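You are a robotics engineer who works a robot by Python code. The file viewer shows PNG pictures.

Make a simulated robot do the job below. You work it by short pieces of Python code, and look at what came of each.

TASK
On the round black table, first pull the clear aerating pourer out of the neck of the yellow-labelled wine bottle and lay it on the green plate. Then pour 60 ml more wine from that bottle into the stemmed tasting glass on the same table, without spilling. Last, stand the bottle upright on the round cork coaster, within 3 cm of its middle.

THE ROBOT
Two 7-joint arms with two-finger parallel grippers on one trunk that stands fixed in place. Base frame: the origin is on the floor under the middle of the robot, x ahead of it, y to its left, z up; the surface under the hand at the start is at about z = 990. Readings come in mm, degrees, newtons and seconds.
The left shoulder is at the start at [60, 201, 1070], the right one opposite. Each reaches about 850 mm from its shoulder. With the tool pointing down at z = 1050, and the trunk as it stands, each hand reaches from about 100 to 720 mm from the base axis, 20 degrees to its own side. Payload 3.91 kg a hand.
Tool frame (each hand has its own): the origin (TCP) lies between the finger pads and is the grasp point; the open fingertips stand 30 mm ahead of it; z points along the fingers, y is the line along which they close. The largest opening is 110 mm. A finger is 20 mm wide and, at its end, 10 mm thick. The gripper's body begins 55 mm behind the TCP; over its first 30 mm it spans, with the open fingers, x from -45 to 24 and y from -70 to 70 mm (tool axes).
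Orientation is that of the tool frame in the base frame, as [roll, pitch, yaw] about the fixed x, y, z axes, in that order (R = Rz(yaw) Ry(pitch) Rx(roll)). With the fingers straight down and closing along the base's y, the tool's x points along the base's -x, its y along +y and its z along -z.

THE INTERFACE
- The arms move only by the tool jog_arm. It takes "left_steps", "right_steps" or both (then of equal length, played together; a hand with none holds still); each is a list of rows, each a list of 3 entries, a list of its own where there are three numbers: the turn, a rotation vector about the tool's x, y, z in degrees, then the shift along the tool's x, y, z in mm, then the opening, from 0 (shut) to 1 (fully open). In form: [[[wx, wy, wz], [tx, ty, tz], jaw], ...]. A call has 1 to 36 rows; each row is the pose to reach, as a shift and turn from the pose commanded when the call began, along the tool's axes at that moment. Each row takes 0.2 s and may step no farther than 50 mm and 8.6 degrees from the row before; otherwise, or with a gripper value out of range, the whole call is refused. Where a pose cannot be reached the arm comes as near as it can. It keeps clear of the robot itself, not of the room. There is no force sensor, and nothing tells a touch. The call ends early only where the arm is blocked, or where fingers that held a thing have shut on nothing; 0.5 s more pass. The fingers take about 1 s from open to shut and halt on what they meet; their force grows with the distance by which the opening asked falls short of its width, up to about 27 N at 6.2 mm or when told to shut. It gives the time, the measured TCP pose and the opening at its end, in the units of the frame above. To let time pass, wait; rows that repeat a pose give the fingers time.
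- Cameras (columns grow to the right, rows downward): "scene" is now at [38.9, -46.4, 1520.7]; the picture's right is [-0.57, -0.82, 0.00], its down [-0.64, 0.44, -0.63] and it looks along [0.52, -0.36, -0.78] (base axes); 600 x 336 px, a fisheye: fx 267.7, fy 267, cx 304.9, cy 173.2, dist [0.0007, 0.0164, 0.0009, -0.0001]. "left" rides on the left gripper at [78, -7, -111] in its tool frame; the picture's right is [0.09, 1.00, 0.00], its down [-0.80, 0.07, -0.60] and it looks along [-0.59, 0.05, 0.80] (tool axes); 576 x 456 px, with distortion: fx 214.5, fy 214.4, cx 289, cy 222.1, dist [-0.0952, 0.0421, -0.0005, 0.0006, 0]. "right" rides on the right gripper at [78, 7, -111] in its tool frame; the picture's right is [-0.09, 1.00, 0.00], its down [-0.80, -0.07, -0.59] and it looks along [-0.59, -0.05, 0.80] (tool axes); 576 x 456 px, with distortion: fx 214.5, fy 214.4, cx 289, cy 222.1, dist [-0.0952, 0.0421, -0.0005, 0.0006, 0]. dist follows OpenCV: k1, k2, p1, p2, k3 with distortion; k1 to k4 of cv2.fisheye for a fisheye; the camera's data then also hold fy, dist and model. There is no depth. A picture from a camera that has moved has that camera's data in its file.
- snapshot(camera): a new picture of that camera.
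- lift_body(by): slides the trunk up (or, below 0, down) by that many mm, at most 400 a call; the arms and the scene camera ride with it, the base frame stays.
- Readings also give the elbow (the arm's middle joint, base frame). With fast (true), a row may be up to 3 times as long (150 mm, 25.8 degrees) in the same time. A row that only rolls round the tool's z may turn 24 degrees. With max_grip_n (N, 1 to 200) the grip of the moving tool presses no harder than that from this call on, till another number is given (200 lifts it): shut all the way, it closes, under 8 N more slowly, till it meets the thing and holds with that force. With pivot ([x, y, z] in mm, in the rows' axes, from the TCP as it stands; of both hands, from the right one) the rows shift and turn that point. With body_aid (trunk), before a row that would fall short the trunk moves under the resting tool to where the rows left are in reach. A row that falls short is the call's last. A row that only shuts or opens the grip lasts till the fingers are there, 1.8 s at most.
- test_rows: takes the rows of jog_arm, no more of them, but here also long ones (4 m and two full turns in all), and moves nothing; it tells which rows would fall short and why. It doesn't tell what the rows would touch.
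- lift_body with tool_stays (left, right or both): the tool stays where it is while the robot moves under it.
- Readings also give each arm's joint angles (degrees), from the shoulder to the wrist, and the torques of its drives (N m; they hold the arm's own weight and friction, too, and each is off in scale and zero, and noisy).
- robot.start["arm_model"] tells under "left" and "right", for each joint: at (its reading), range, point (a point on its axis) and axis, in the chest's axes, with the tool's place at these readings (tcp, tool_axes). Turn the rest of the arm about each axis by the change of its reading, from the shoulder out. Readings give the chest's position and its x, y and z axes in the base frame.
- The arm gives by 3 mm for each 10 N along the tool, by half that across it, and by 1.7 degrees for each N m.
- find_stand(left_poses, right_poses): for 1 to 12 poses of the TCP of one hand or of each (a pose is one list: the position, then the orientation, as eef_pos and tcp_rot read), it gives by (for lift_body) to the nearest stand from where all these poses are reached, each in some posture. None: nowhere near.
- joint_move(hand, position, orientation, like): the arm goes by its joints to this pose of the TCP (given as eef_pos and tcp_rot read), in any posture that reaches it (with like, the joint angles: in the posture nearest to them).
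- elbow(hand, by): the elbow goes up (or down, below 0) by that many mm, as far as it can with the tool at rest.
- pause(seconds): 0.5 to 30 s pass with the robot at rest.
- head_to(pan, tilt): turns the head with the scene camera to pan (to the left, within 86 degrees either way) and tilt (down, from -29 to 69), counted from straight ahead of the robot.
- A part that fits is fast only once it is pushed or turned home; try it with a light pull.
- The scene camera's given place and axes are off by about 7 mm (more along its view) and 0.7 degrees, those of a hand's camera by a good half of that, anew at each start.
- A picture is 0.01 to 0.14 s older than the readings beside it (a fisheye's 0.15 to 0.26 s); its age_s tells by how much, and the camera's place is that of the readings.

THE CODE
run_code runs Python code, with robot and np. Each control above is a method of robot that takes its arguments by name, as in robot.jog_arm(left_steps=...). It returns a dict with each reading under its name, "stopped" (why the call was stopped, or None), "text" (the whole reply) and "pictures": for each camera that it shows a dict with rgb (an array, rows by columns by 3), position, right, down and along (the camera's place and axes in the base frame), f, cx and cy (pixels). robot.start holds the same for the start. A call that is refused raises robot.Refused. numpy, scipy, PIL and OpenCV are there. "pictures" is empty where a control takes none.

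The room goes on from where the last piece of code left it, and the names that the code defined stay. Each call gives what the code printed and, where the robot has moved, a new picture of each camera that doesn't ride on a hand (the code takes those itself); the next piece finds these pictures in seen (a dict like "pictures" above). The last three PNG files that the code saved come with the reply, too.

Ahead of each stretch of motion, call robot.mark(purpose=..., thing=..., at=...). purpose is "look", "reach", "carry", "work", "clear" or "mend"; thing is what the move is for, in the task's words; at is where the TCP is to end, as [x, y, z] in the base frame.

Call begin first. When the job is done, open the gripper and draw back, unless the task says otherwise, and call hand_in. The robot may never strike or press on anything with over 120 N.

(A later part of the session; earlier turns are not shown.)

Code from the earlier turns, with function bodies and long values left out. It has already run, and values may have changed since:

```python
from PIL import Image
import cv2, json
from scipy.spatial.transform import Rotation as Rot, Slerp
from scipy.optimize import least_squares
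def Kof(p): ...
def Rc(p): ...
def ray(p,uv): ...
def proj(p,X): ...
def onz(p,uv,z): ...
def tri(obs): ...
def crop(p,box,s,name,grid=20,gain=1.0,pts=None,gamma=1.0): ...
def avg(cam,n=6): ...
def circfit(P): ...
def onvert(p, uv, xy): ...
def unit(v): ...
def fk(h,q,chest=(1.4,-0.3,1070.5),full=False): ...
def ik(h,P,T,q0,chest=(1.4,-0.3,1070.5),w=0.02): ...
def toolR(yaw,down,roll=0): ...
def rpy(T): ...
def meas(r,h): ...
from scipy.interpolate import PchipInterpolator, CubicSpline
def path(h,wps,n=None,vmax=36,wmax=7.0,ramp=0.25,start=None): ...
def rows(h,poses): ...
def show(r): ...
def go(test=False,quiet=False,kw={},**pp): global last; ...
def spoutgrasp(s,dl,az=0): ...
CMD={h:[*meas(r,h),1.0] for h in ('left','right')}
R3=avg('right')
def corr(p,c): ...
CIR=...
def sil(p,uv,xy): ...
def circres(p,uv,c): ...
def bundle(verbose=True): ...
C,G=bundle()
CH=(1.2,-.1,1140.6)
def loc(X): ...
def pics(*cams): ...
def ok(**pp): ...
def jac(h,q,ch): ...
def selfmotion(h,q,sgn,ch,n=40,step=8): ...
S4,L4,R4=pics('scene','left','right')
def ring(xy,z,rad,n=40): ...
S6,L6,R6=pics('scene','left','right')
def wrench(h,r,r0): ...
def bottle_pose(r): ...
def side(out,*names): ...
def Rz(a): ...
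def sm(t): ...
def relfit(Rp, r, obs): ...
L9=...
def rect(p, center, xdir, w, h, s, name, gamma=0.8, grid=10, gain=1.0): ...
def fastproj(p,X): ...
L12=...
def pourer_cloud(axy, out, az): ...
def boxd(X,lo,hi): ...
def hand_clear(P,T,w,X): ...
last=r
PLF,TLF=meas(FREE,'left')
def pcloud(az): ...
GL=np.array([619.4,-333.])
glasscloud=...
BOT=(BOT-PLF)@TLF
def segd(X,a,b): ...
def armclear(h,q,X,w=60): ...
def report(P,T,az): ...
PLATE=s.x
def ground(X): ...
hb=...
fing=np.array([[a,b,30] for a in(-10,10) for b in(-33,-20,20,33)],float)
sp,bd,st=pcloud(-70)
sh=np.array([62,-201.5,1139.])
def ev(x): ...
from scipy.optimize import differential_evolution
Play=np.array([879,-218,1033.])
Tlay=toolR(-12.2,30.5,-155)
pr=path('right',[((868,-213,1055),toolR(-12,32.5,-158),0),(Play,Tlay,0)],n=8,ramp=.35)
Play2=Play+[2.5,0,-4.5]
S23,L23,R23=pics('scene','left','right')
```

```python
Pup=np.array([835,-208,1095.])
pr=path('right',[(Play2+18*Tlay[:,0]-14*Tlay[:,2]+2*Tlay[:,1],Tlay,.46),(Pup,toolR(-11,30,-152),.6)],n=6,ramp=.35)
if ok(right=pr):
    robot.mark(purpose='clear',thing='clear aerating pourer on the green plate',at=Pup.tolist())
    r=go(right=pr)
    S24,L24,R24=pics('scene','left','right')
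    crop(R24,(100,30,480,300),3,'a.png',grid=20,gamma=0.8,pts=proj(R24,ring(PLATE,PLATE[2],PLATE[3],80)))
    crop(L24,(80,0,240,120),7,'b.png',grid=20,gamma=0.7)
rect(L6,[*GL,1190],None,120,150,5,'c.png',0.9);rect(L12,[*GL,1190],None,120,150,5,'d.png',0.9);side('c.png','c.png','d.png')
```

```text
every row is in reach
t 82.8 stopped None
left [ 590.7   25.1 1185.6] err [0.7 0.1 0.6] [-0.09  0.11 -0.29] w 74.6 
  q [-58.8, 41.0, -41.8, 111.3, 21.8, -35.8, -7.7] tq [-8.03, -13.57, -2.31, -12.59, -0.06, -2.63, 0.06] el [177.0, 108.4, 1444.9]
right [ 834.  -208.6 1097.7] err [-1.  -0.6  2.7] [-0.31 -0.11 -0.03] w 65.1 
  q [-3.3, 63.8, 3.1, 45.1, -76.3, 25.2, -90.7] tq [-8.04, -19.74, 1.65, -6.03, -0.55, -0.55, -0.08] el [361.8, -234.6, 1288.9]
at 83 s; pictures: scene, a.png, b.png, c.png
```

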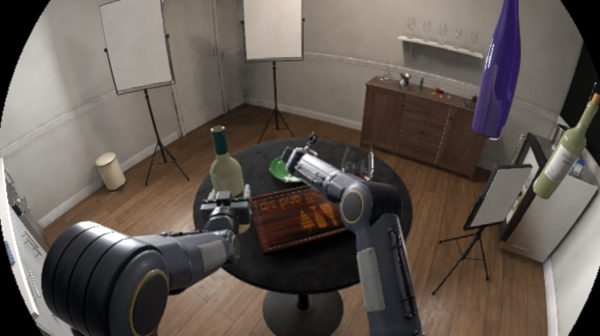

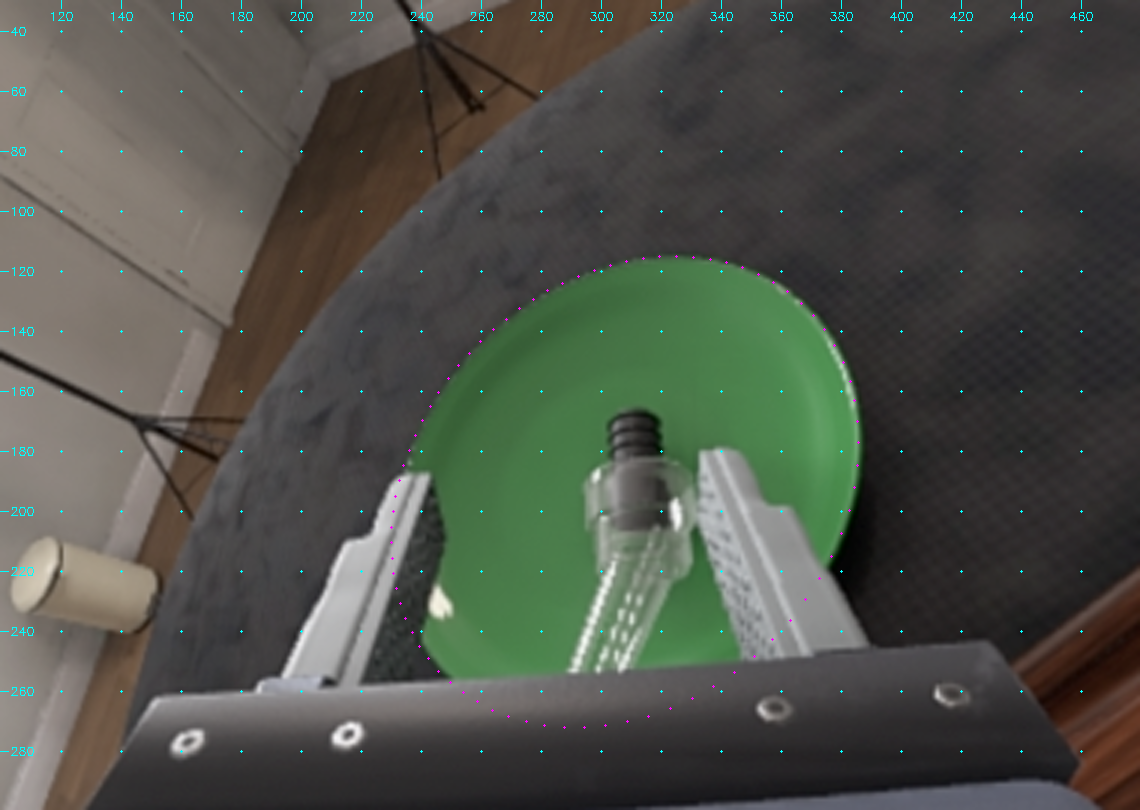

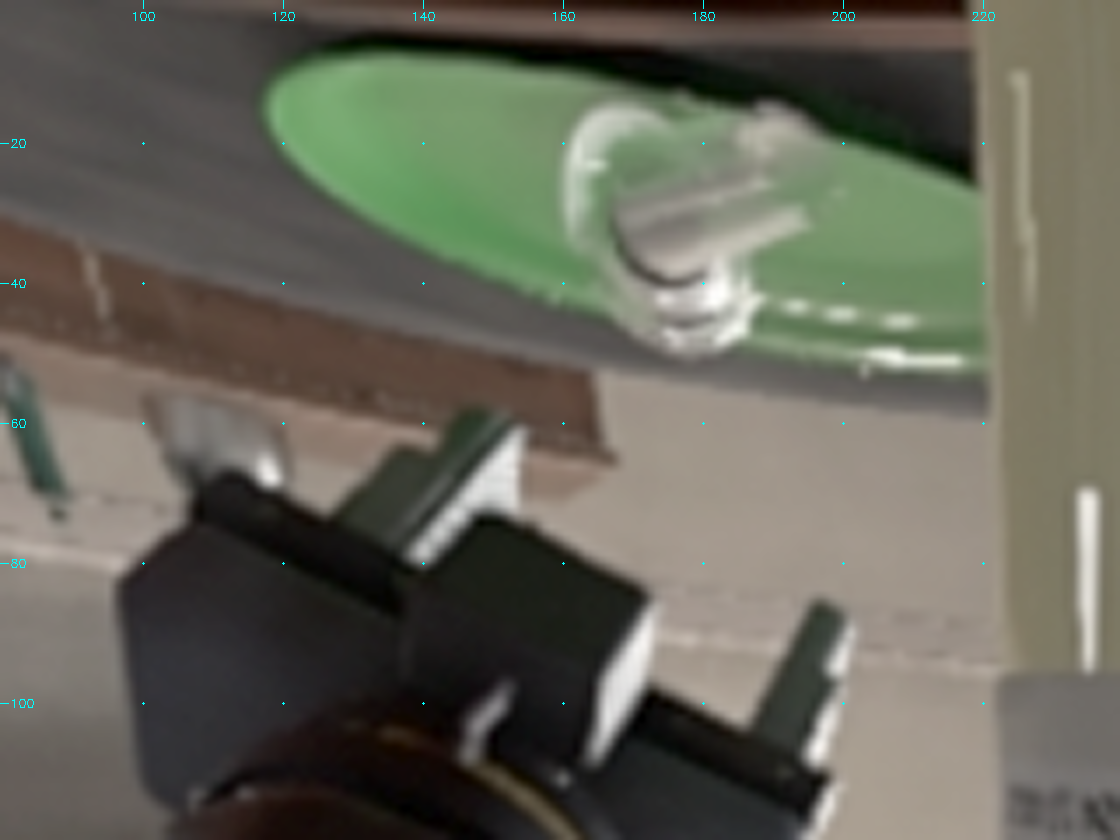

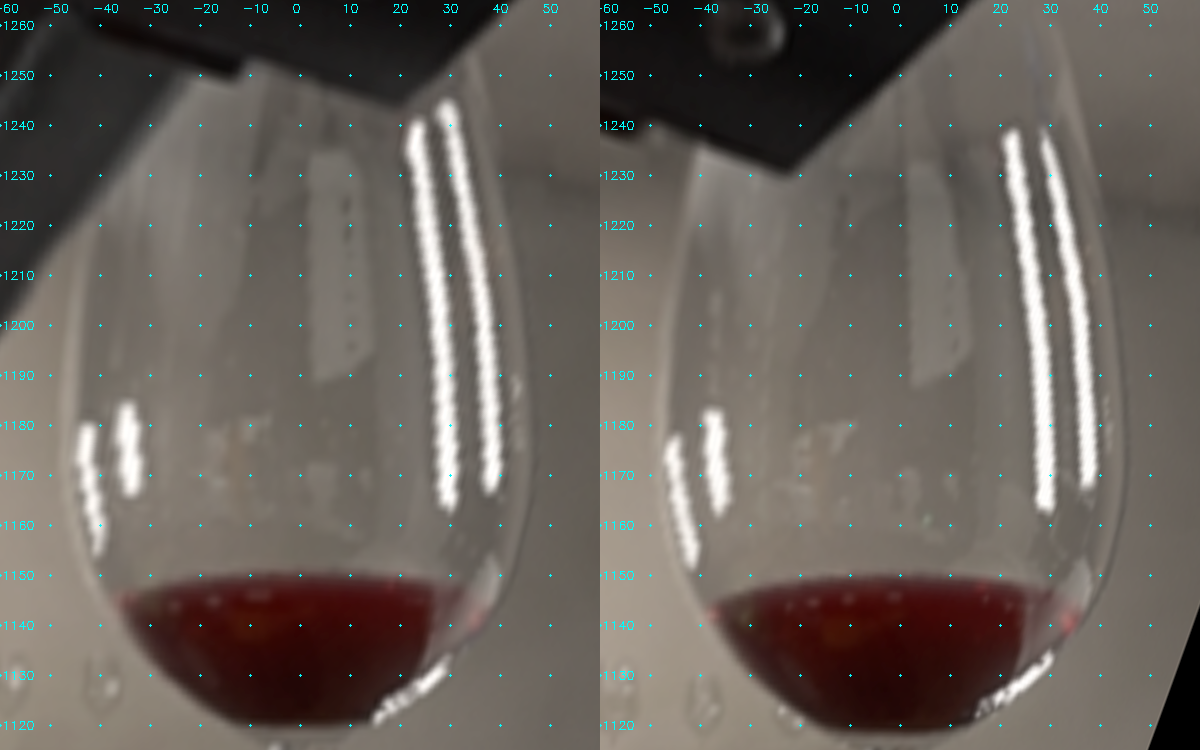

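```python
tablecloud=np.array([[x,y,990] for x in range(380,900,20) for y in range(-600,200,20) if np.hypot(x-783,y+212)<400]+[[x,y,1025] for x in range(515,790,15) for y in range(-420,-10,15)],float)
bot=BOT@CMD['left'][1].T+CMD['left'][0]
cands={}
for dn,roll in ((20,-90),(30,-90),(35,-100)):
    Tv=toolR(-14,dn,roll); Pv=np.array([378,-360,1152.])-Tv@np.array([78,7,-111.])
    pr=path('right',[((700,-180,1140),toolR(-2,30,-150),.9),((535,-200,1150),toolR(-4,dn,-130),1),(Pv,Tv,1)],n=20,ramp=.22)
    q=np.array(last['right_joint angles']); m=[]
    for P,T,j in pr:
        q,e=ik('right',P,T,q,CH); m.append([armclear('right',q,X,j*110) for X in (glasscloud,bot,tablecloud)])
    d=(np.array([[*GL,1150],[*GL,1270]])-[378,-360,1152.])@Tv
    cam=dict(R24); cam['position']=np.array([378,-360,1152.]); cam['right'],cam['down'],cam['along']=(Tv@np.array([[-.09,1,0],[-.8,-.07,-.59],[-.59,-.05,.8]]).T).T
    print(dn,roll,Pv,q.round(),np.min(m,0),proj(cam,[[*GL,1150],[*GL,1270]]).ravel()); ok(right=pr); cands[dn]=pr
```

```text
20 -90 [ 500.4  -310.13 1120.61] [  29.   15.   22.  132. -161.   45.   53.] [24 82 22] [224.82 171.75 103.18 199.91]
every row is in reach
30 -90 [ 493.54 -308.42 1102.56] [  20.   13.   12.  130. -149.   33.   46.] [29 82 25] [186.78 181.57  41.24 223.45]
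every row is in reach
35 -100 [ 481.4  -305.36 1082.88] [  14.   13.    6.  131. -146.   29.   34.] [34 82 20] [ 144.04  166.62 -132.21  188.81]
every row is in reach
at 83 s; pictures: scene
```

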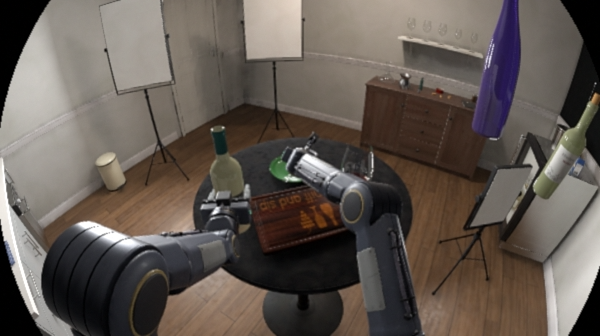

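```python
Tv=toolR(-6,10,-90); Pv=np.array([380,-358,1151.])-Tv@np.array([78,7,-111.])
pr=path('right',[((710,-172,1145),toolR(-1,28,-152),.9),((535,-188,1160),toolR(-2,18,-128),1),(Pv,Tv,1)],n=20,ramp=.22)
q=np.array(last['right_joint angles']); m=[]
for P,T,j in pr:
    q,e=ik('right',P,T,q,CH); m.append([armclear('right',q,X,j*110) for X in (glasscloud,bot,tablecloud)])
print(Pv,q.round(),np.array(m).T)
if np.min(m)>22 and ok(right=pr):
    robot.mark(purpose='clear',thing='draw back from the green plate to where the hand camera sees the wine level in the tasting glass',at=Pv.tolist())
    r=go(right=pr)
    S25,L25,R25=pics('scene','left','right')
    crop(R25,(0,0,576,300),2,'a.png',grid=50,gamma=0.8)
    rect(R25,[*GL,1190],None,130,170,6,'b.png',0.9)
    crop(S25,(190,110,420,260),5,'c.png',grid=20,gamma=0.7)
```

```text
[ 498.08 -291.98 1138.62] [  77.   52.   84.  135. -164.   59.   10.] [[ 50  54  55  51  46  45  42  44  62  77  89  97 101 100  82  66  53  46  42  41]
 [ 91  88  84  85  87  76  77  80  86 102 119 132 148 166 188 212 233 248 258 261]
 [ 37  42  50  54  64  71  74  75  75  74  71  67  63  60  55  50  46  43  41  40]]
every row is in reach
t 87.6 stopped None
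left [ 590.    25.4 1185.1] err [0.  0.4 0.1] [-0.04  0.11 -0.1 ] w 74.6 
  q [-58.6, 41.2, -41.7, 111.1, 21.7, -35.8, -7.6] tq [-8.39, -13.39, -2.25, -12.5, -0.01, -2.61, 0.05] el [173.7, 110.8, 1448.4]
right [ 495.8 -292.4 1141. ] err [-2.28 -0.42  2.38] [ 0.02  0.2  -0.2 ] w 109.2 
  q [77.4, 48.9, 84.1, 135.6, -163.5, 58.3, 12.7] tq [-3.68, -11.01, 5.6, -1.44, -0.98, 0.25, -0.14] el [117.1, -511.6, 1266.8]
at 88 s; pictures: scene, a.png, b.png, c.png
```

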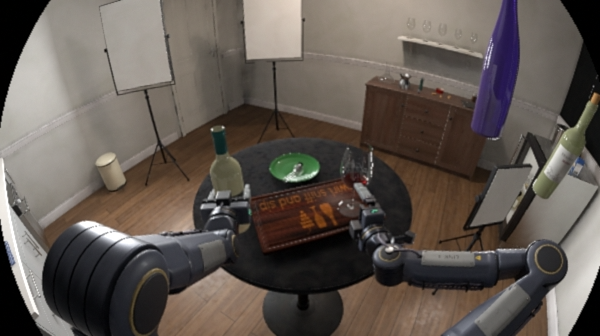

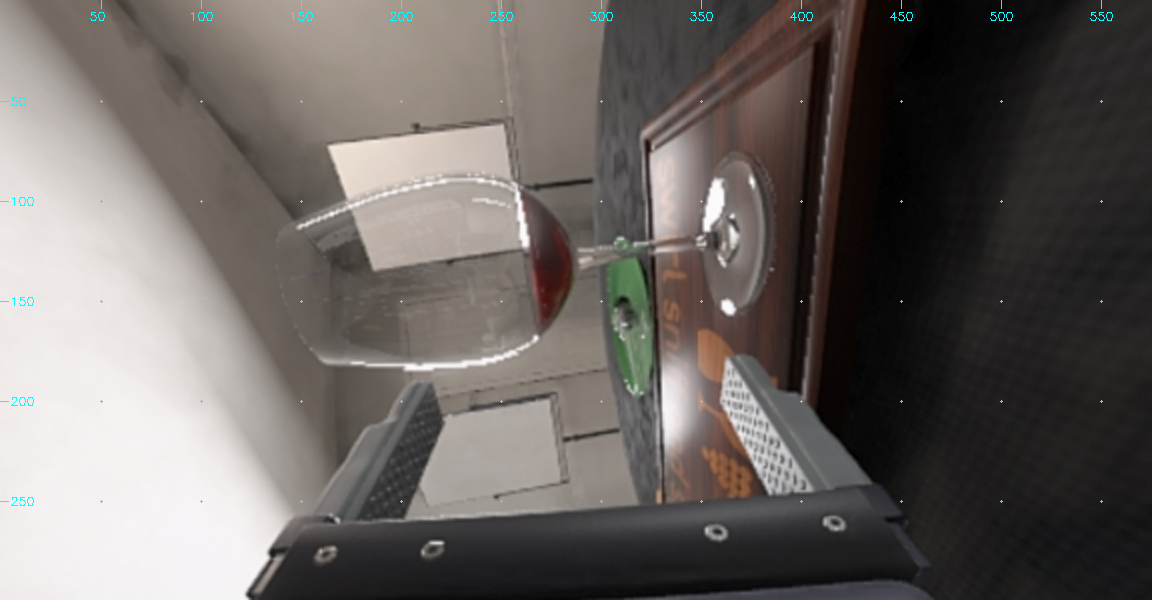

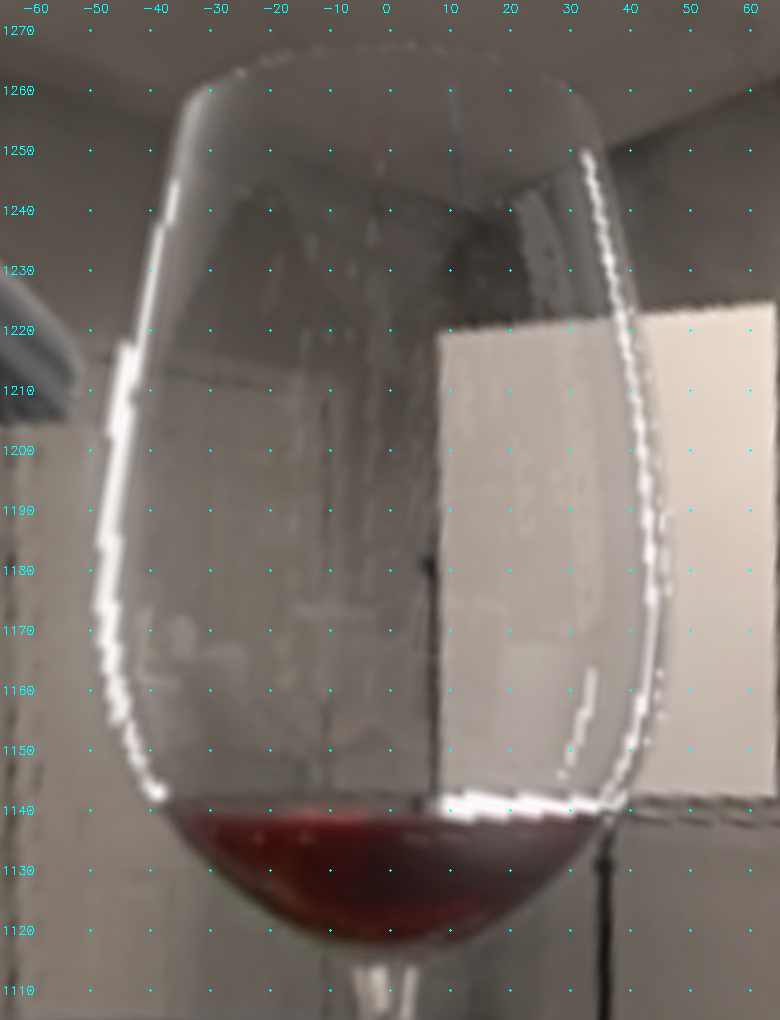

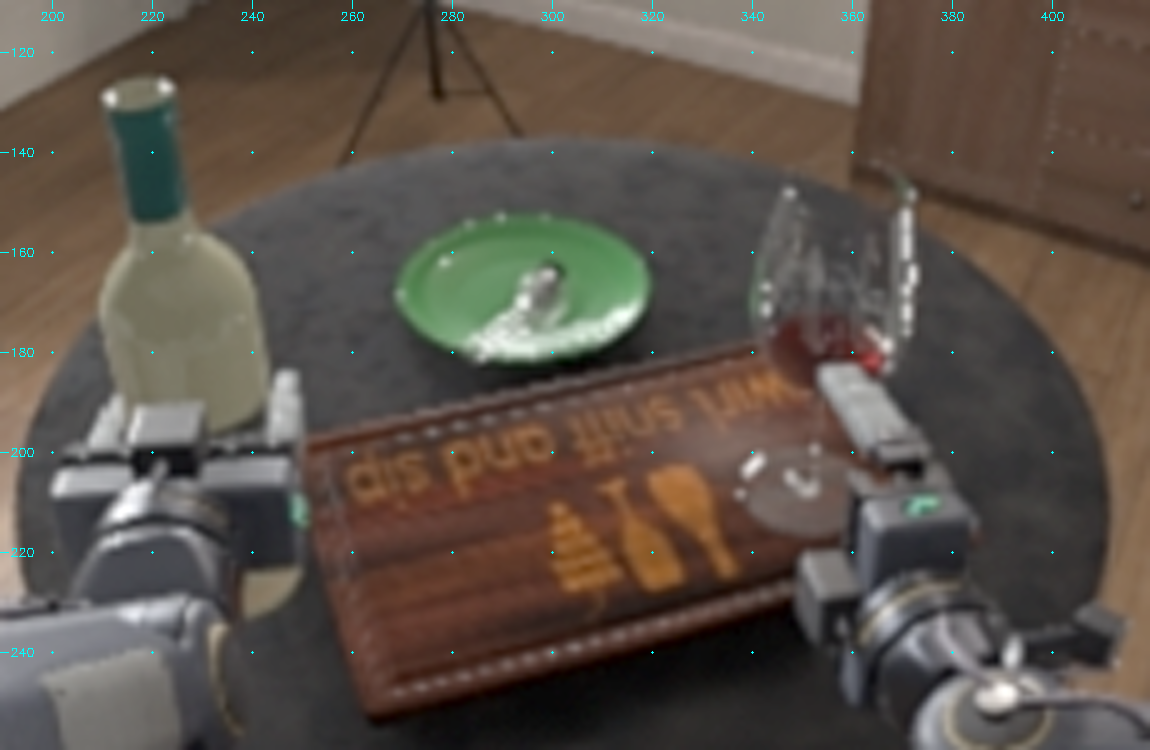

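```python
import time
rect(R25,[*GL,1143],None,110,70,11,'a.png',0.9,grid=5)
print(R25['position'],np.linalg.norm(R25['position'][:2]-GL))
# glass position once more, from rim and foot
obs=[(R25,[(137.3,128),(139,140),(143.5,153),(152,169.5),(139.5,116)]),(corr(R3,C[2]),CIR['grim'][1]['R3'])]
s=least_squares(lambda c:np.concatenate([circres(p,uv,c) for p,uv in obs]),G['grim']); print('rim',s.x,s.fun.round(1))
for nm,p in dict(R25=R25,L6=L6,L12=L12,L9=L9,L4=L4).items():
    im=rect(p,[*GL,1132],None,100,4,5,None).astype(float); red=(im[...,0]-im[...,1]).mean(0)/(im[...,0]+im[...,1]).mean(0); g=im[...,1].mean(0); i=np.where((g<0.72*np.median(np.r_[g[:50],g[-50:]])))[0]; print(nm,(i[[0,-1]]-250)/5)
crop(R25,(120,60,400,200),4,'b.png',grid=20,gamma=0.8,pts=proj(R25,np.r_[ring(GL,1250.2,34.5),ring(GL,1025,42.7)]))
# onset angle against the content, for a plain 750 ml bottle
zz=np.arange(12,298,1.5); rr=np.interp(zz,[0,185,200,215,230,298],[33.7,33.7,29,19,10.5,9.3]); xx=np.arange(-34,34.1,.5)
Wd=2*np.sqrt(np.maximum(0,rr[:,None]**2-xx[None]**2))*.75/1000
for th in (50,60,70,75,78,80,82,84,86,88,90):
    t=np.radians(th); hgt=(zz[:,None]-298)*np.cos(t)-(xx[None]-9.3)*np.sin(t); print(th,Wd[hgt<0].sum().round(),end='; ')
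LIP=(np.array([591.5,-122.4,1329.])-PLF)@TLF
P,T=meas(last,'left'); print('\nlip px',proj(S25,P+T@LIP),LIP)
```

```text
[ 377.85 -360.52 1152.01] 243.11492043270755
rim [ 619.1  -332.46 1250.72   34.53] [-0.4 -0.3  0.2  0.4  0.1 -0.1 -0.1 -0.1  0.1  0.4 -0.1 -0.4 -0.3  0.3]
R25 [-32.   37.2]
L6 [-28.6  24.8]
L12 [-31.2  24.6]
L9 [-29.8  49.8]
L4 [-50.   23.8]
50 722.0; 60 721.0; 70 717.0; 75 695.0; 78 662.0; 80 626.0; 82 568.0; 84 490.0; 86 403.0; 88 314.0; 90 227.0; 
lip px [216.37 128.41] [-181.28    0.56  -31.55]
at 88 s; pictures: a.png, b.png
```

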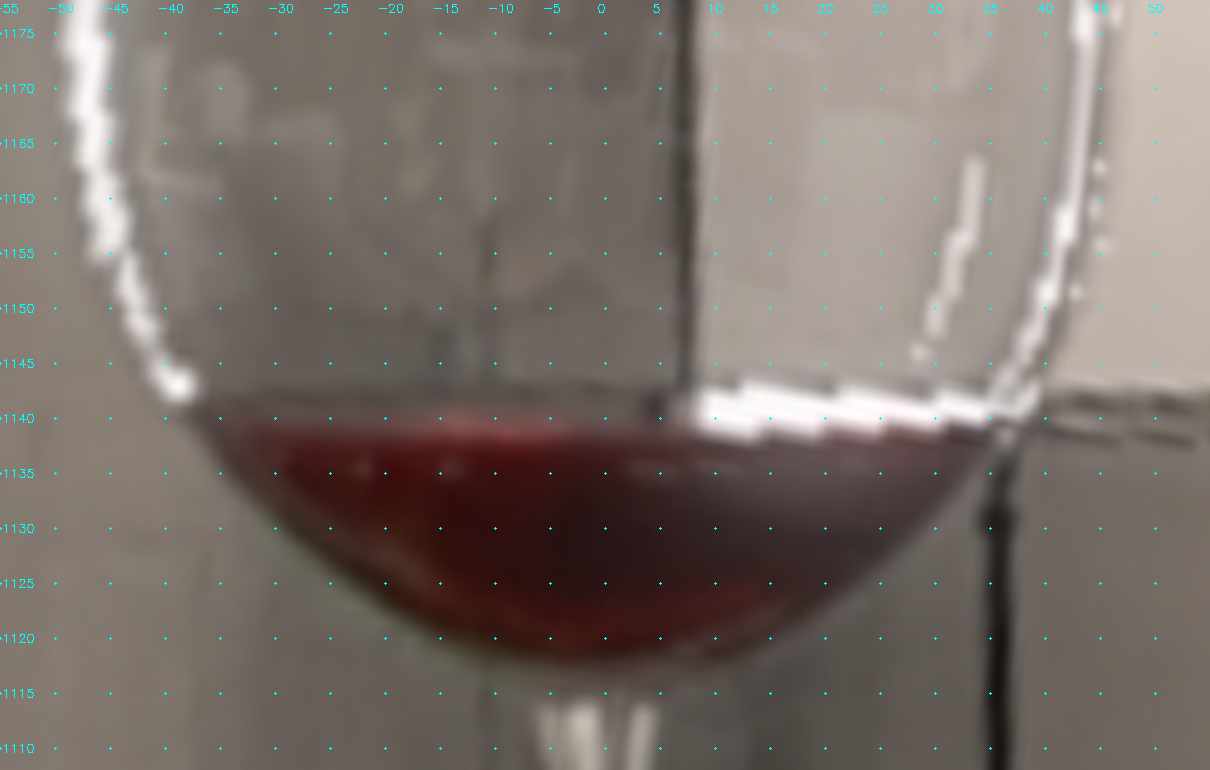

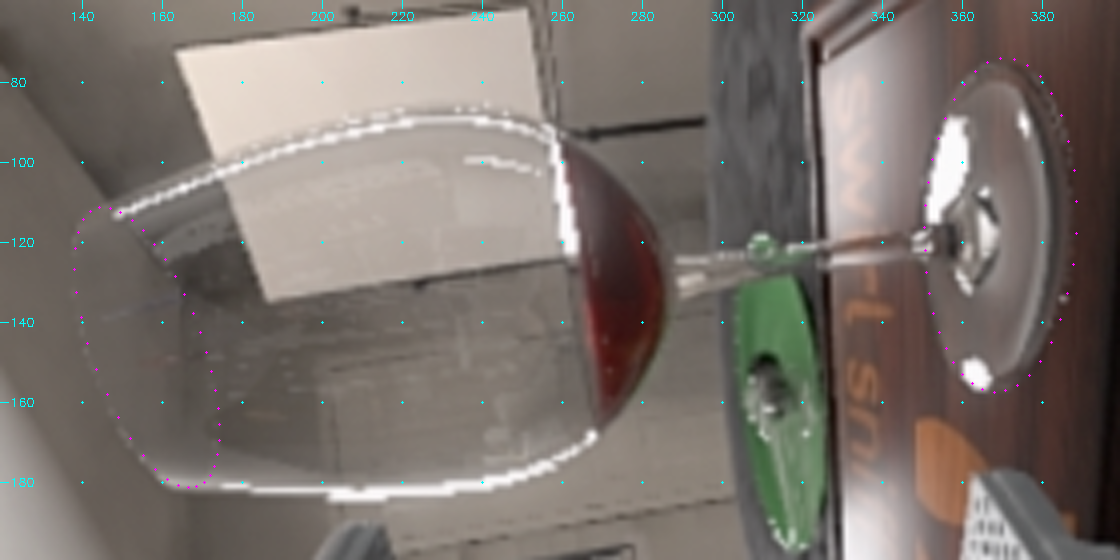

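```python
rin=PchipInterpolator([1118,1122,1130,1140.7,1151.5,1160,1172,1190],[3,18,29.2,36.3,41.2,43.1,44.2,43.6])
zs=np.arange(1118,1190,.05); Vz=np.cumsum(np.pi*rin(zs)**2*.05)/1000
nrm=unit(np.r_[GL-R25['position'][:2],0]); ee=np.array([nrm[1],-nrm[0],0]); DG=243.1
gx=np.arange(-60,60.1,1.); gz=np.arange(1300,1105,-.25)
a,b=np.meshgrid(gx,gz); UG=fastproj(R25,np.r_[GL,0]+a.reshape(-1,1)*ee+b.reshape(-1,1)*np.array([0,0,1.])).reshape(a.shape+(2,)).astype(np.float32)
def gim(rgb): return cv2.remap(rgb.astype(np.float32),UG[...,0],UG[...,1],cv2.INTER_LINEAR)
def gauge(rgb):
    im=gim(rgb); ch=(im[...,0]-im[...,1])/(im[...,0]+im[...,1]+10)
    cols=(gx>=-28)&(gx<=-14); g=im[:,cols,1].mean(1); c=np.median(ch[:,cols],1)
    i0=np.argmin(abs(gz-1134)); i=i0
    while i>40 and c[i]>0.16: i-=1
    hi=g[i-12:i-5].mean(); lo=g[i+12:i+20].mean(); th=(hi+lo)/2; k=i+14
    while g[k]<th and k>i-10: k-=1
    top=gz[k+1]+.25*(th-g[k+1])/(g[k]-g[k+1]+1e-6)
    cb=(gx>=-14)&(gx<=12); gb=im[:,cb,1].mean(1); k=np.argmin(abs(gz-1124))
    while gb[k]<45 and k<len(gz)-1: k+=1
    botz=gz[k]+.25*(gb[k]-45)/(gb[k]-gb[k-1]+1e-6)
    zapp=top-(botz-BOT0 if BOT0 else 0)
    z=1152+(zapp-1152)*(DG-np.sqrt(rin(np.clip(zapp,1130,1180))**2-18**2))/DG
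    band=(gz>1165)&(gz<1225); st=(ch[band][:,(gx>-40)&(gx<42)]>0.16).sum()/band.sum()
    return dict(z=float(z),V=float(np.interp(z,zs,Vz)),bot=float(botz),stream=float(st))
BOT0=0; BOT0=gauge(R25['rgb'])['bot']; g0=gauge(R25['rgb']); print(g0); V0=g0['V']; print('target z',np.interp(V0+60,Vz,zs))
for i in range(3):
    t=time.time(); rr_=robot.snapshot(camera='right'); t1=time.time(); print(gauge(rr_['pictures']['right']['rgb']),round(t1-t,2),round(time.time()-t1,3),[k for k in rr_ if k!='pictures'])
PHI=-25; ax_=np.array([np.cos(np.radians(PHI)),np.sin(np.radians(PHI)),0]); pd=np.array([ax_[1],-ax_[0],0])
OFF=np.zeros(3)
def pourpose(th):
    R=Rot.from_rotvec(ax_*np.radians(th)).as_matrix(); T=R@toolR(PHI,10)
    h=np.interp(th,[40,55,70,80,90],[42,30,21,16,14])
    low=np.array([*GL,1250.5+h])-11*pd+OFF
    return [low-R@(pd*14)-T@LIP,T,0.0]
def mid(P,yaw,th):
    a=np.array([np.cos(np.radians(yaw)),np.sin(np.radians(yaw)),0]); return (np.array(P,float),Rot.from_rotvec(a*np.radians(th)).as_matrix()@toolR(yaw,10),0.0)
BOT=np.concatenate([ring([591.3,-122.3],z+10,np.interp(z,[1022,1205,1225,1245,1260,1319],[37.3,37.3,30,16.5,14.5,15]),24) for z in np.r_[1022:1205:20,1205:1320:3.]]); BOT=(BOT-PLF)@TLF
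glasscloud=np.concatenate([ring(GL,z,np.interp(z,[1025,1035,1115,1130,1150,1175,1200,1250],[43,6,6,32,43,46.5,45,34.5]),60) for z in np.r_[1025:1251:7.5]])
pl=path('left',[mid((635,-75,1188),-16,18),pourpose(48),pourpose(58),pourpose(68)],n=24,ramp=.3)
q=np.array(last['left_joint angles']); from scipy.spatial import cKDTree
gt=cKDTree(glasscloud); Pr_,Tr_=meas(last,'right')
for P,T,j in pl[1::2]+[pourpose(t) for t in (75,80,85,90,95)]:
    q,e=ik('left',P,T,q,CH); X=BOT@T.T+P
    print(P,q.round(),round(e,1),'glass',gt.query(X)[0].min().round(1),'zmin',X[:,2].min().round(),'rh',min(hand_clear(Pr_,Tr_,110,X).values()),'tab',armclear('left',q,tablecloud,75))
ok(left=pl+[pourpose(t) for t in (75,80,85,90,95)])
```

```text
{'z': 1140.164123151116, 'V': 51.93281998230186, 'bot': 1118.0638505369425, 'stream': 0.0}
target z 1152.647783463501
{'z': 1140.123230398941, 'V': 51.76620707253676, 'bot': 1118.1101189181209, 'stream': 0.0} 0.95 0.002 ['stopped', 'text', 'taken']
{'z': 1140.2720933275307, 'V': 52.37373936189886, 'bot': 1117.947459101677, 'stream': 0.0} 0.71 0.002 ['stopped', 'text', 'taken']
{'z': 1139.9955552982035, 'V': 51.24727522456268, 'bot': 1118.2464376837015, 'stream': 0.0} 0.7 0.002 ['stopped', 'text', 'taken']
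[ 592.79   18.87 1185.45] [-59.  43. -42. 110.  22. -35.  -8.] 0.0 glass 269.8 zmin 1072.0 rh 257.2 tab 81
[ 600.98    0.82 1186.52] [-60.  45. -42. 106.  23. -34. -10.] 0.0 glass 250.9 zmin 1071.0 rh 243.1 tab 74
[ 614.11  -28.23 1187.56] [-61.  50. -44. 101.  24. -31. -14.] 0.0 glass 218.3 zmin 1070.0 rh 221.0 tab 68
[ 630.72  -65.33 1187.99] [-62.  55. -45.  94.  25. -27. -18.] 0.0 glass 174.4 zmin 1069.0 rh 190.4 tab 67
[ 646.84 -104.23 1186.39] [-63.  62. -48.  87.  25. -23. -22.] 0.0 glass 128.9 zmin 1068.0 rh 154.7 tab 65
[ 662.52 -146.28 1180.94] [-64.  69. -51.  78.  27. -19. -25.] 0.0 glass 81.6 zmin 1066.0 rh 122.9 tab 63
[ 676.19 -179.32 1175.22] [-64.  76. -56.  70.  28. -15. -29.] 0.0 glass 36.3 zmin 1065.0 rh 104.4 tab 61
[ 686.19 -190.45 1173.33] [-64.  80. -60.  65.  28. -13. -32.] 0.0 glass 8.8 zmin 1071.0 rh 100.7 tab 66
[ 692.15 -176.14 1190.82] [-64.  79. -62.  66.  23. -13. -35.] 0.0 glass 11.2 zmin 1099.0 rh 107.5 tab 91
[ 695.62 -168.57 1204.39] [-64.  79. -64.  66.  21. -12. -38.] 0.0 glass 11.4 zmin 1121.0 rh 107.5 tab 111
[ 697.39 -164.79 1213.2 ] [-64.  79. -65.  66.  19. -12. -39.] 0.0 glass 11.6 zmin 1135.0 rh 107.3 tab 118
[ 697.91 -163.68 1216.23] [-64.  79. -66.  66.  19. -12. -40.] 0.0 glass 11.6 zmin 1140.0 rh 107.1 tab 121
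[ 700.26 -158.62 1234.36] [-65.  78. -68.  65.  15. -11. -42.] 0.0 glass 11.6 zmin 1169.0 rh 104.8 tab 138
[ 701.25 -156.51 1247.79] [-65.  78. -69.  64.  13. -11. -44.] 0.0 glass 11.6 zmin 1192.0 rh 103.1 tab 152
[ 701.64 -155.67 1262.85] [-65.  78. -71.  64.  11. -10. -46.] 0.0 glass 12.7 zmin 1216.0 rh 102.4 tab 167
[ 701.44 -156.1  1277.94] [-65.  77. -72.  63.   8.  -9. -49.] 0.0 glass 13.8 zmin 1241.0 rh 101.8 tab 183
[ 700.65 -157.79 1293.93] [-65.  77. -73.  61.   6.  -8. -51.] 0.0 glass 15.8 zmin 1251.0 rh 101.7 tab 194
every row is in reach
at 88 s; pictures: scene
```

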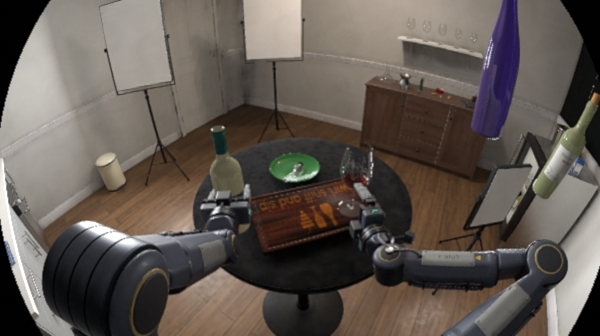

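```python
OFF=np.array([0,0,12.])
pl=path('left',[mid((640,-80,1195),-17,24),pourpose(66)],n=20,ramp=.33)
mn=min(gt.query(BOT@T.T+P)[0].min() for P,T,j in pl); print(mn)
if mn>18 and ok(left=pl):
    robot.mark(purpose='carry',thing='wine bottle to the stemmed tasting glass',at=pl[-1][0].tolist())
    r=go(left=pl); TH=66
    S26,L26,R26=pics('scene','left','right')
    P,T=meas(r,'left'); lipring=BOT[-24:]@T.T+P
    crop(R26,(40,60,330,260),4,'a.png',grid=20,gamma=0.8,pts=proj(R26,np.r_[lipring,ring(GL,1250.5,34.5)]))
    crop(S26,(260,100,400,220),8,'b.png',grid=10,gamma=0.7,pts=proj(S26,np.r_[lipring,ring(GL,1250.5,34.5)]))
    crop(L26,(0,0,576,300),2,'c.png',grid=50,gamma=0.8)
    print(gauge(R26['rgb']))
```

```text
22.58941820762647
every row is in reach
t 92.6 stopped None
left [ 695.9 -166.  1224.3] err [-1.13 -0.44  0.96] [-0.1   0.38  0.02] w 74.6 
  q [-64.8, 76.2, -64.0, 66.3, 19.4, -11.1, -40.9] tq [-10.17, -22.08, -7.01, -11.47, 0.26, -2.37, -0.03] el [203.8, -52.6, 1319.4]
right [ 495.8 -292.4 1141. ] err [-2.28 -0.42  2.38] [ 0.02  0.2  -0.2 ] w 109.2 
  q [77.3, 48.8, 84.1, 135.7, -163.4, 58.4, 12.8] tq [-3.11, -10.83, 5.75, -1.58, -1.03, 0.25, -0.16] el [114.4, -509.4, 1268.0]
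{'z': 1140.2221135141995, 'V': 52.16946208038755, 'bot': 1118.1788828372955, 'stream': 0.0}
at 93 s; pictures: scene, a.png, b.png, c.png
```

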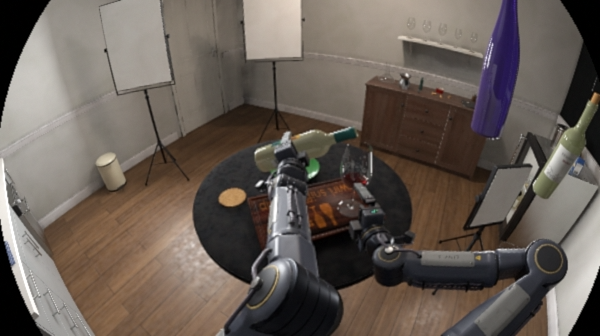

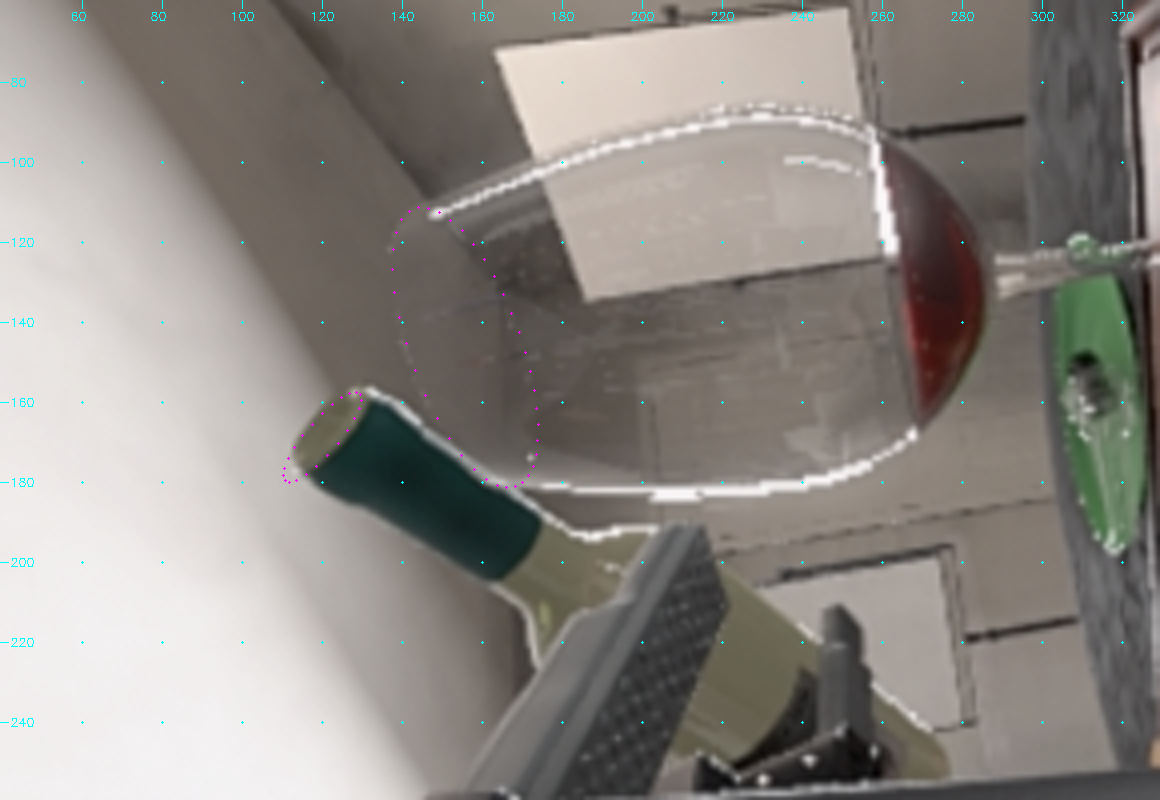

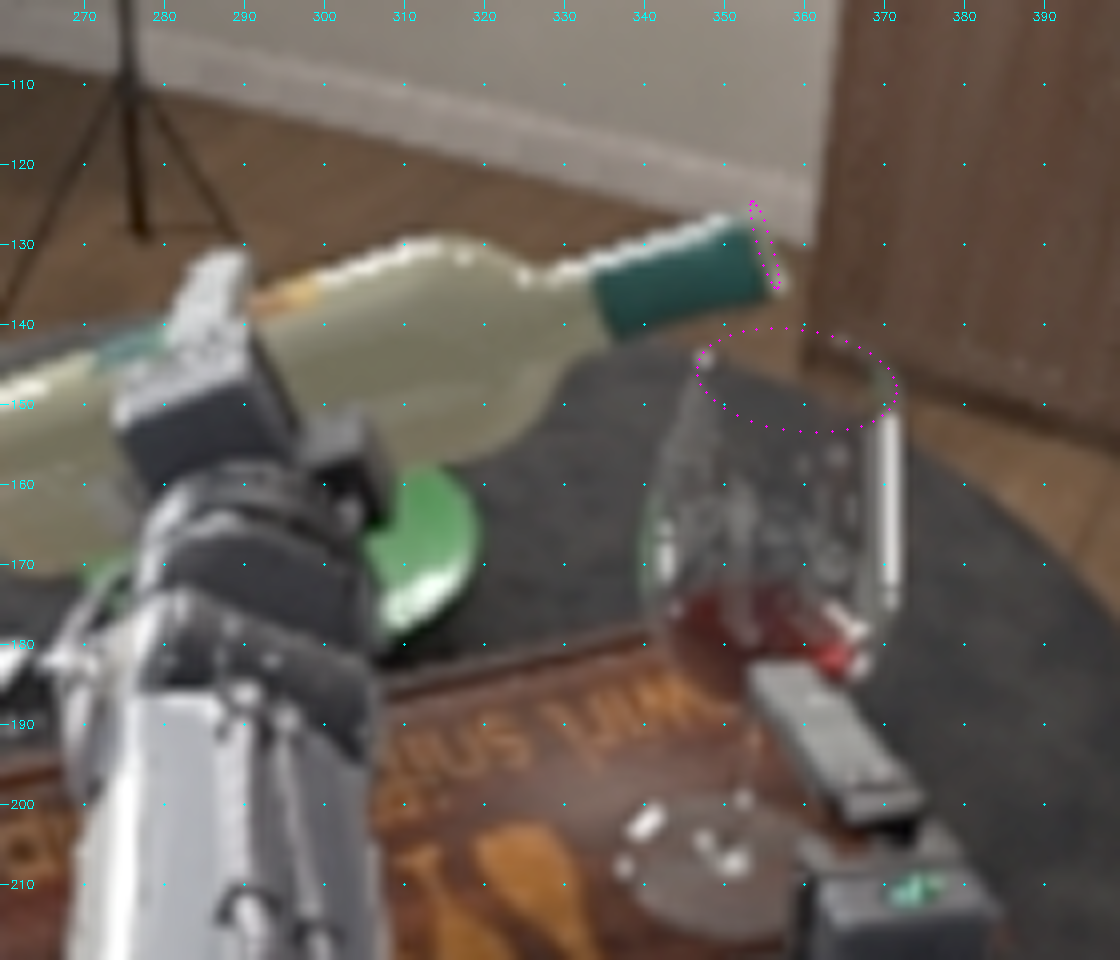

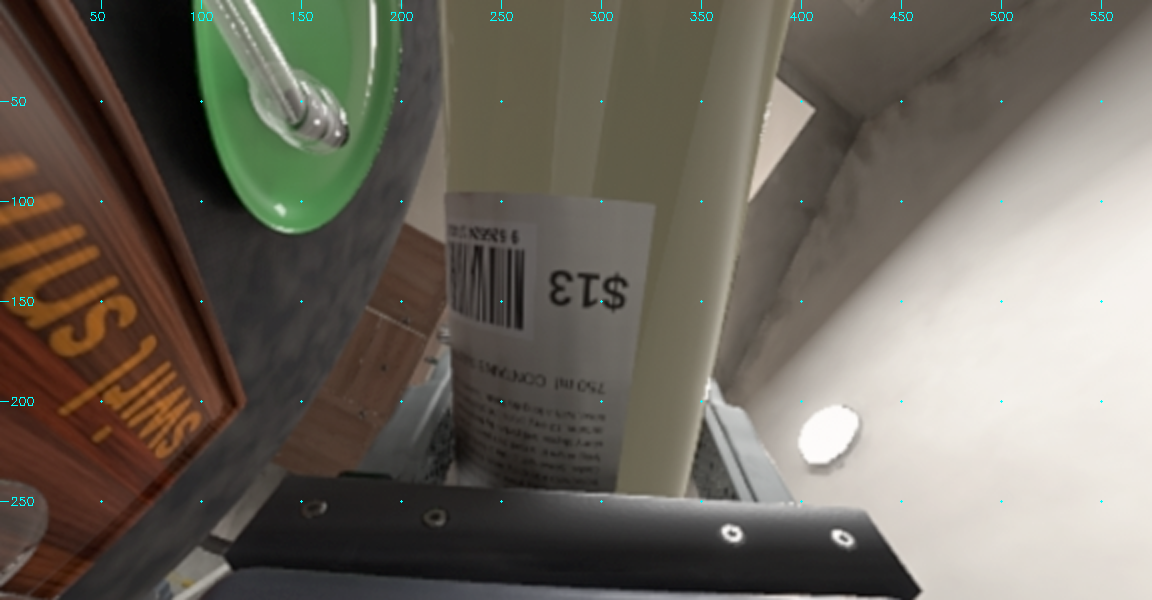

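```python
V0=52.0
def chroma(rgb): im=gim(rgb); return (im[...,0]-im[...,1])/(im[...,0]+im[...,1]+10)
band=(gz>1165)&(gz<1235); bc=(gx>-40)&(gx<42); CH0=chroma(R26['rgb'])
def look():
    p=robot.snapshot(camera='right')['pictures']['right']; g=gauge(p['rgb'])
    d=(chroma(p['rgb'])-CH0)[band][:,bc]; g['s']=float(np.percentile(d.max(1),70)); g['dV']=g['V']-V0; FR.append(p['rgb']); return g
FR=[]; LOG=[]
print([round(look()['s'],3) for i in range(2)])
def tilt(*ths):
    global TH
    r=go(left=[pourpose(t) for t in ths],quiet=True); TH=ths[-1]; g=look(); g['t']=r['time_s']; g['th']=TH
    P,T=meas(r,'left'); g['tha']=np.degrees(np.arccos((T@unit(LIP))[2])); LOG.append(g)
    print('t %.1f th %.1f (%.1f) dV %.1f s %.3f'%(g['t'],TH,g['tha'],g['dV'],g['s']),(P-CMD['left'][0]).round(1)); return g
robot.mark(purpose='work',thing='pour 60 ml of wine into the stemmed tasting glass',at=pourpose(85)[0].tolist())
pl=[]
for i in range(5):
    OFF=np.array([0,0,12.])+(np.array([1.5,0,1])-[0,0,12.])*sm((i+1)/5); pl.append(pourpose(66+7*sm((i+1)/5)))
go(left=pl,quiet=True); TH=73
try:
    seen_t=None
    while TH<96:
        g=tilt(TH+1.0)
        if g['s']>0.06 or g['dV']>2.5: seen_t=g['t']; break
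    i0=len(LOG)-1; why='none'
    while seen_t is not None and len(LOG)-i0<70:
        k=max(i0-1,len(LOG)-4,0); rate=(g['dV']-LOG[k]['dV'])/max(0.2,g['t']-LOG[k]['t']); r1=(g['dV']-LOG[-2]['dV'])/max(0.2,g['t']-LOG[-2]['t']) if len(LOG)>1 else 0
        if g['dV']+max(rate,0.7*r1,0)*0.7>=59: why='measure'; break
        if r1>25: why='fast'; break
        if g['t']-seen_t>3 and g['dV']<2: why='no rise'; break
        if len(LOG)>1 and g['dV']<LOG[-2]['dV']-5: why='jumpy'; break
        want=7 if g['dV']<38 else 3.5
        g=tilt(TH+(0.25 if rate<0.7*want else 0.1 if rate<want else 0.0 if rate<1.6*want else -0.3))
finally:
    THP=TH; tilt(TH-3,TH-6,TH-7)
print(why)
Image.fromarray(np.hstack([cv2.resize(np.clip(gim(f),0,255).astype(np.uint8),(180,290)) for f in [FR[int(i)] for i in np.linspace(max(0,i0),len(FR)-1,7)]])).save('a.png')
S27,R27=pics('scene','right'); print(gauge(R27['rgb']))
rect(R27,[*GL,1200],None,130,200,5,'b.png',0.9)
```

```text
[0.008, 0.009]
t 94.6 th 74.0 (73.7) dV -1.0 s 0.009 [ 0.1 -0.1  0.7]
t 95.2 th 75.0 (74.8) dV 0.8 s 0.011 [ 1.6 -0.1 -0.8]
t 95.8 th 76.0 (75.8) dV -0.2 s 0.011 [-0.7 -0.5 -0.3]
t 96.4 th 77.0 (76.5) dV -0.6 s 0.010 [ 0.2  0.3 -1. ]
t 96.9 th 78.0 (77.6) dV -1.1 s 0.009 [-0.2  0.9 -1.4]
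t 97.4 th 79.0 (78.6) dV 0.3 s 0.011 [ 1.  -0.1  1.3]
t 97.9 th 80.0 (79.5) dV 0.6 s 0.010 [-0.3 -0.2  0.3]
t 98.6 th 81.0 (80.7) dV 0.6 s 0.011 [ 0.   1.1 -0.1]
t 99.1 th 82.0 (81.8) dV 7.5 s 0.065 [-0.6 -1.   0.4]
t 99.6 th 81.7 (81.7) dV 10.4 s 0.398 [ 0.9 -1.7  0. ]
t 99.9 th 81.7 (81.7) dV 12.4 s 0.253 [ 0.9 -1.6  0. ]
t 100.2 th 81.7 (81.7) dV 17.4 s 0.225 [ 1.  -1.6  0.1]
t 100.5 th 81.7 (81.7) dV 22.0 s 0.255 [ 0.9 -1.6  0.2]
t 101.1 th 81.4 (81.0) dV 24.9 s 0.179 [ 1.  -1.4  0.8]
t 101.4 th 81.4 (81.0) dV 23.5 s 0.041 [ 1.  -1.5  0.7]
t 101.7 th 81.5 (81.1) dV 26.2 s 0.051 [ 1.  -1.6  0.4]
t 102.2 th 81.8 (81.6) dV 26.4 s 0.019 [ 1.  -1.6  0.1]
t 102.6 th 82.0 (81.5) dV 26.2 s 0.082 [-0.5 -0.5 -1. ]
t 103.2 th 82.2 (82.2) dV 29.4 s 0.150 [ 0.3 -1.1 -0.9]
t 103.6 th 82.5 (82.1) dV 33.0 s 0.289 [ 0.3 -1.2  0.6]
t 104.1 th 82.8 (82.6) dV 39.4 s 0.181 [ 0.4 -1.3  0.1]
t 104.8 th 82.5 (82.0) dV 44.6 s 0.407 [ 1.5 -0.2 -0.8]
t 105.1 th 82.2 (82.1) dV 44.8 s 0.016 [ 1.4 -0.2  0.4]
t 105.8 th 81.9 (81.7) dV 47.0 s 0.029 [-1.1 -0.6 -0.9]
t 106.0 th 81.9 (81.7) dV 47.0 s 0.057 [-1.1 -1.  -1. ]
t 106.5 th 82.1 (81.7) dV 47.1 s 0.065 [ 0.4 -0.4  0.7]
t 106.9 th 82.4 (82.1) dV 46.5 s 0.042 [-0.5  0.5 -0.3]
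t 107.5 th 82.6 (82.6) dV 46.3 s 0.044 [ 0.5 -0.7  0.6]
t 108.0 th 82.9 (82.6) dV 49.6 s 0.193 [0.4 1.3 0.5]
t 108.7 th 83.1 (82.6) dV 52.5 s 0.208 [ 0.7 -0.7  1.3]
t 109.3 th 83.2 (83.0) dV 55.1 s 0.225 [ 0.9 -0.3  1.4]
t 109.6 th 83.2 (83.0) dV 57.7 s 0.359 [ 1.  -0.2  1.4]
t 110.7 th 76.2 (76.0) dV 61.6 s 0.011 [ 0.9  1.1 -0.1]
measure
{'z': 1152.8257269023243, 'V': 112.89851347647918, 'bot': 1118.2720615155995, 'stream': 0.0}
at 111 s; pictures: scene, a.png, b.png
```

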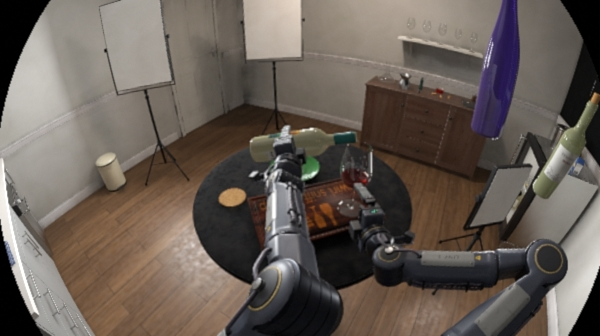

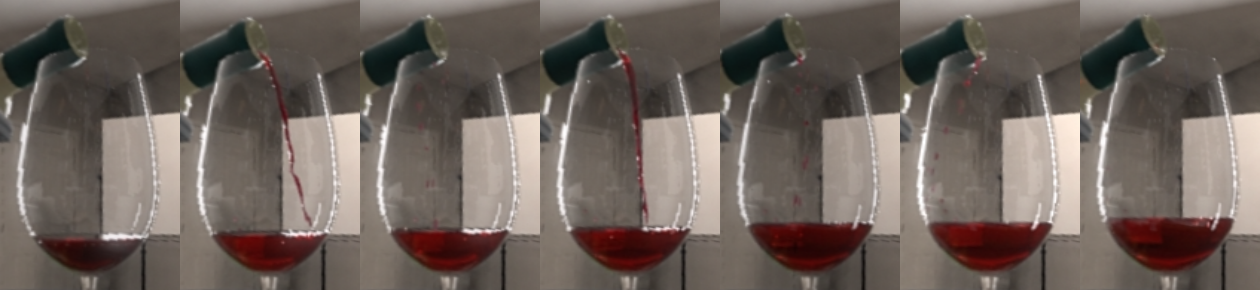

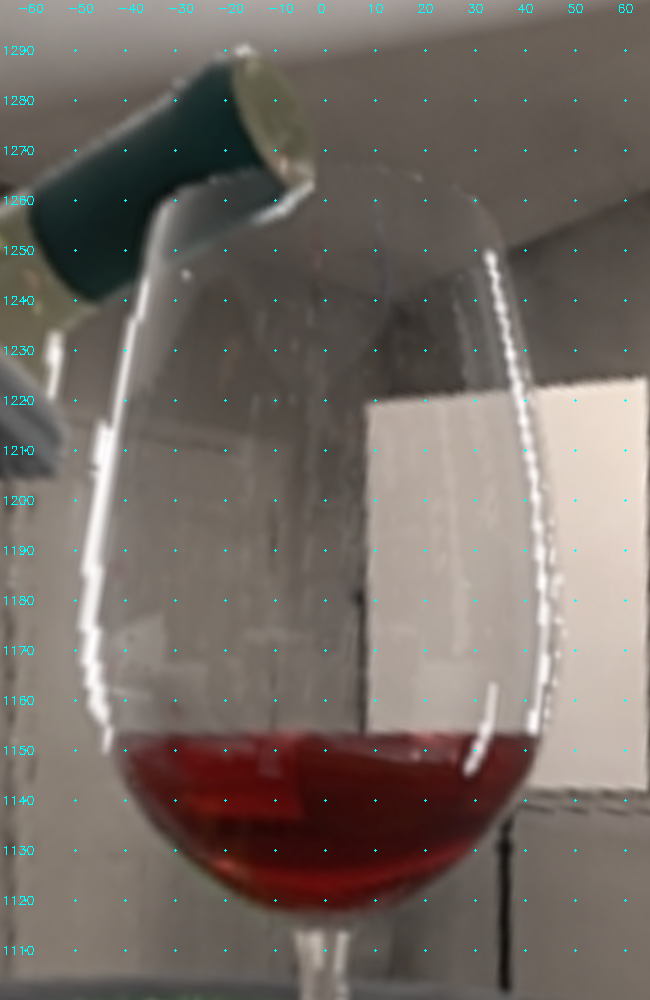

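```python
q=dict(R25); q['rgb']=R27['rgb']
rect(R25,[*GL,1140],None,100,60,6,'a.png',0.9,grid=10);rect(q,[*GL,1140],None,100,60,6,'b.png',0.9,grid=10);side('a.png','a.png','b.png')
crop(R25,(310,20,440,200),4,'b.png',grid=0,gamma=0.7);crop(R27,(310,20,440,200),4,'c.png',grid=0,gamma=0.7);side('b.png','b.png','c.png')
fs=[cv2.resize(np.clip(gim(f)*1.3,0,255).astype(np.uint8),(180,290)) for f in FR[-24:]]
Image.fromarray(np.vstack([np.hstack(fs[i*8:i*8+8]) for i in range(3)])).save('c.png')
```

```text
at 111 s; pictures: a.png, b.png, c.png
```

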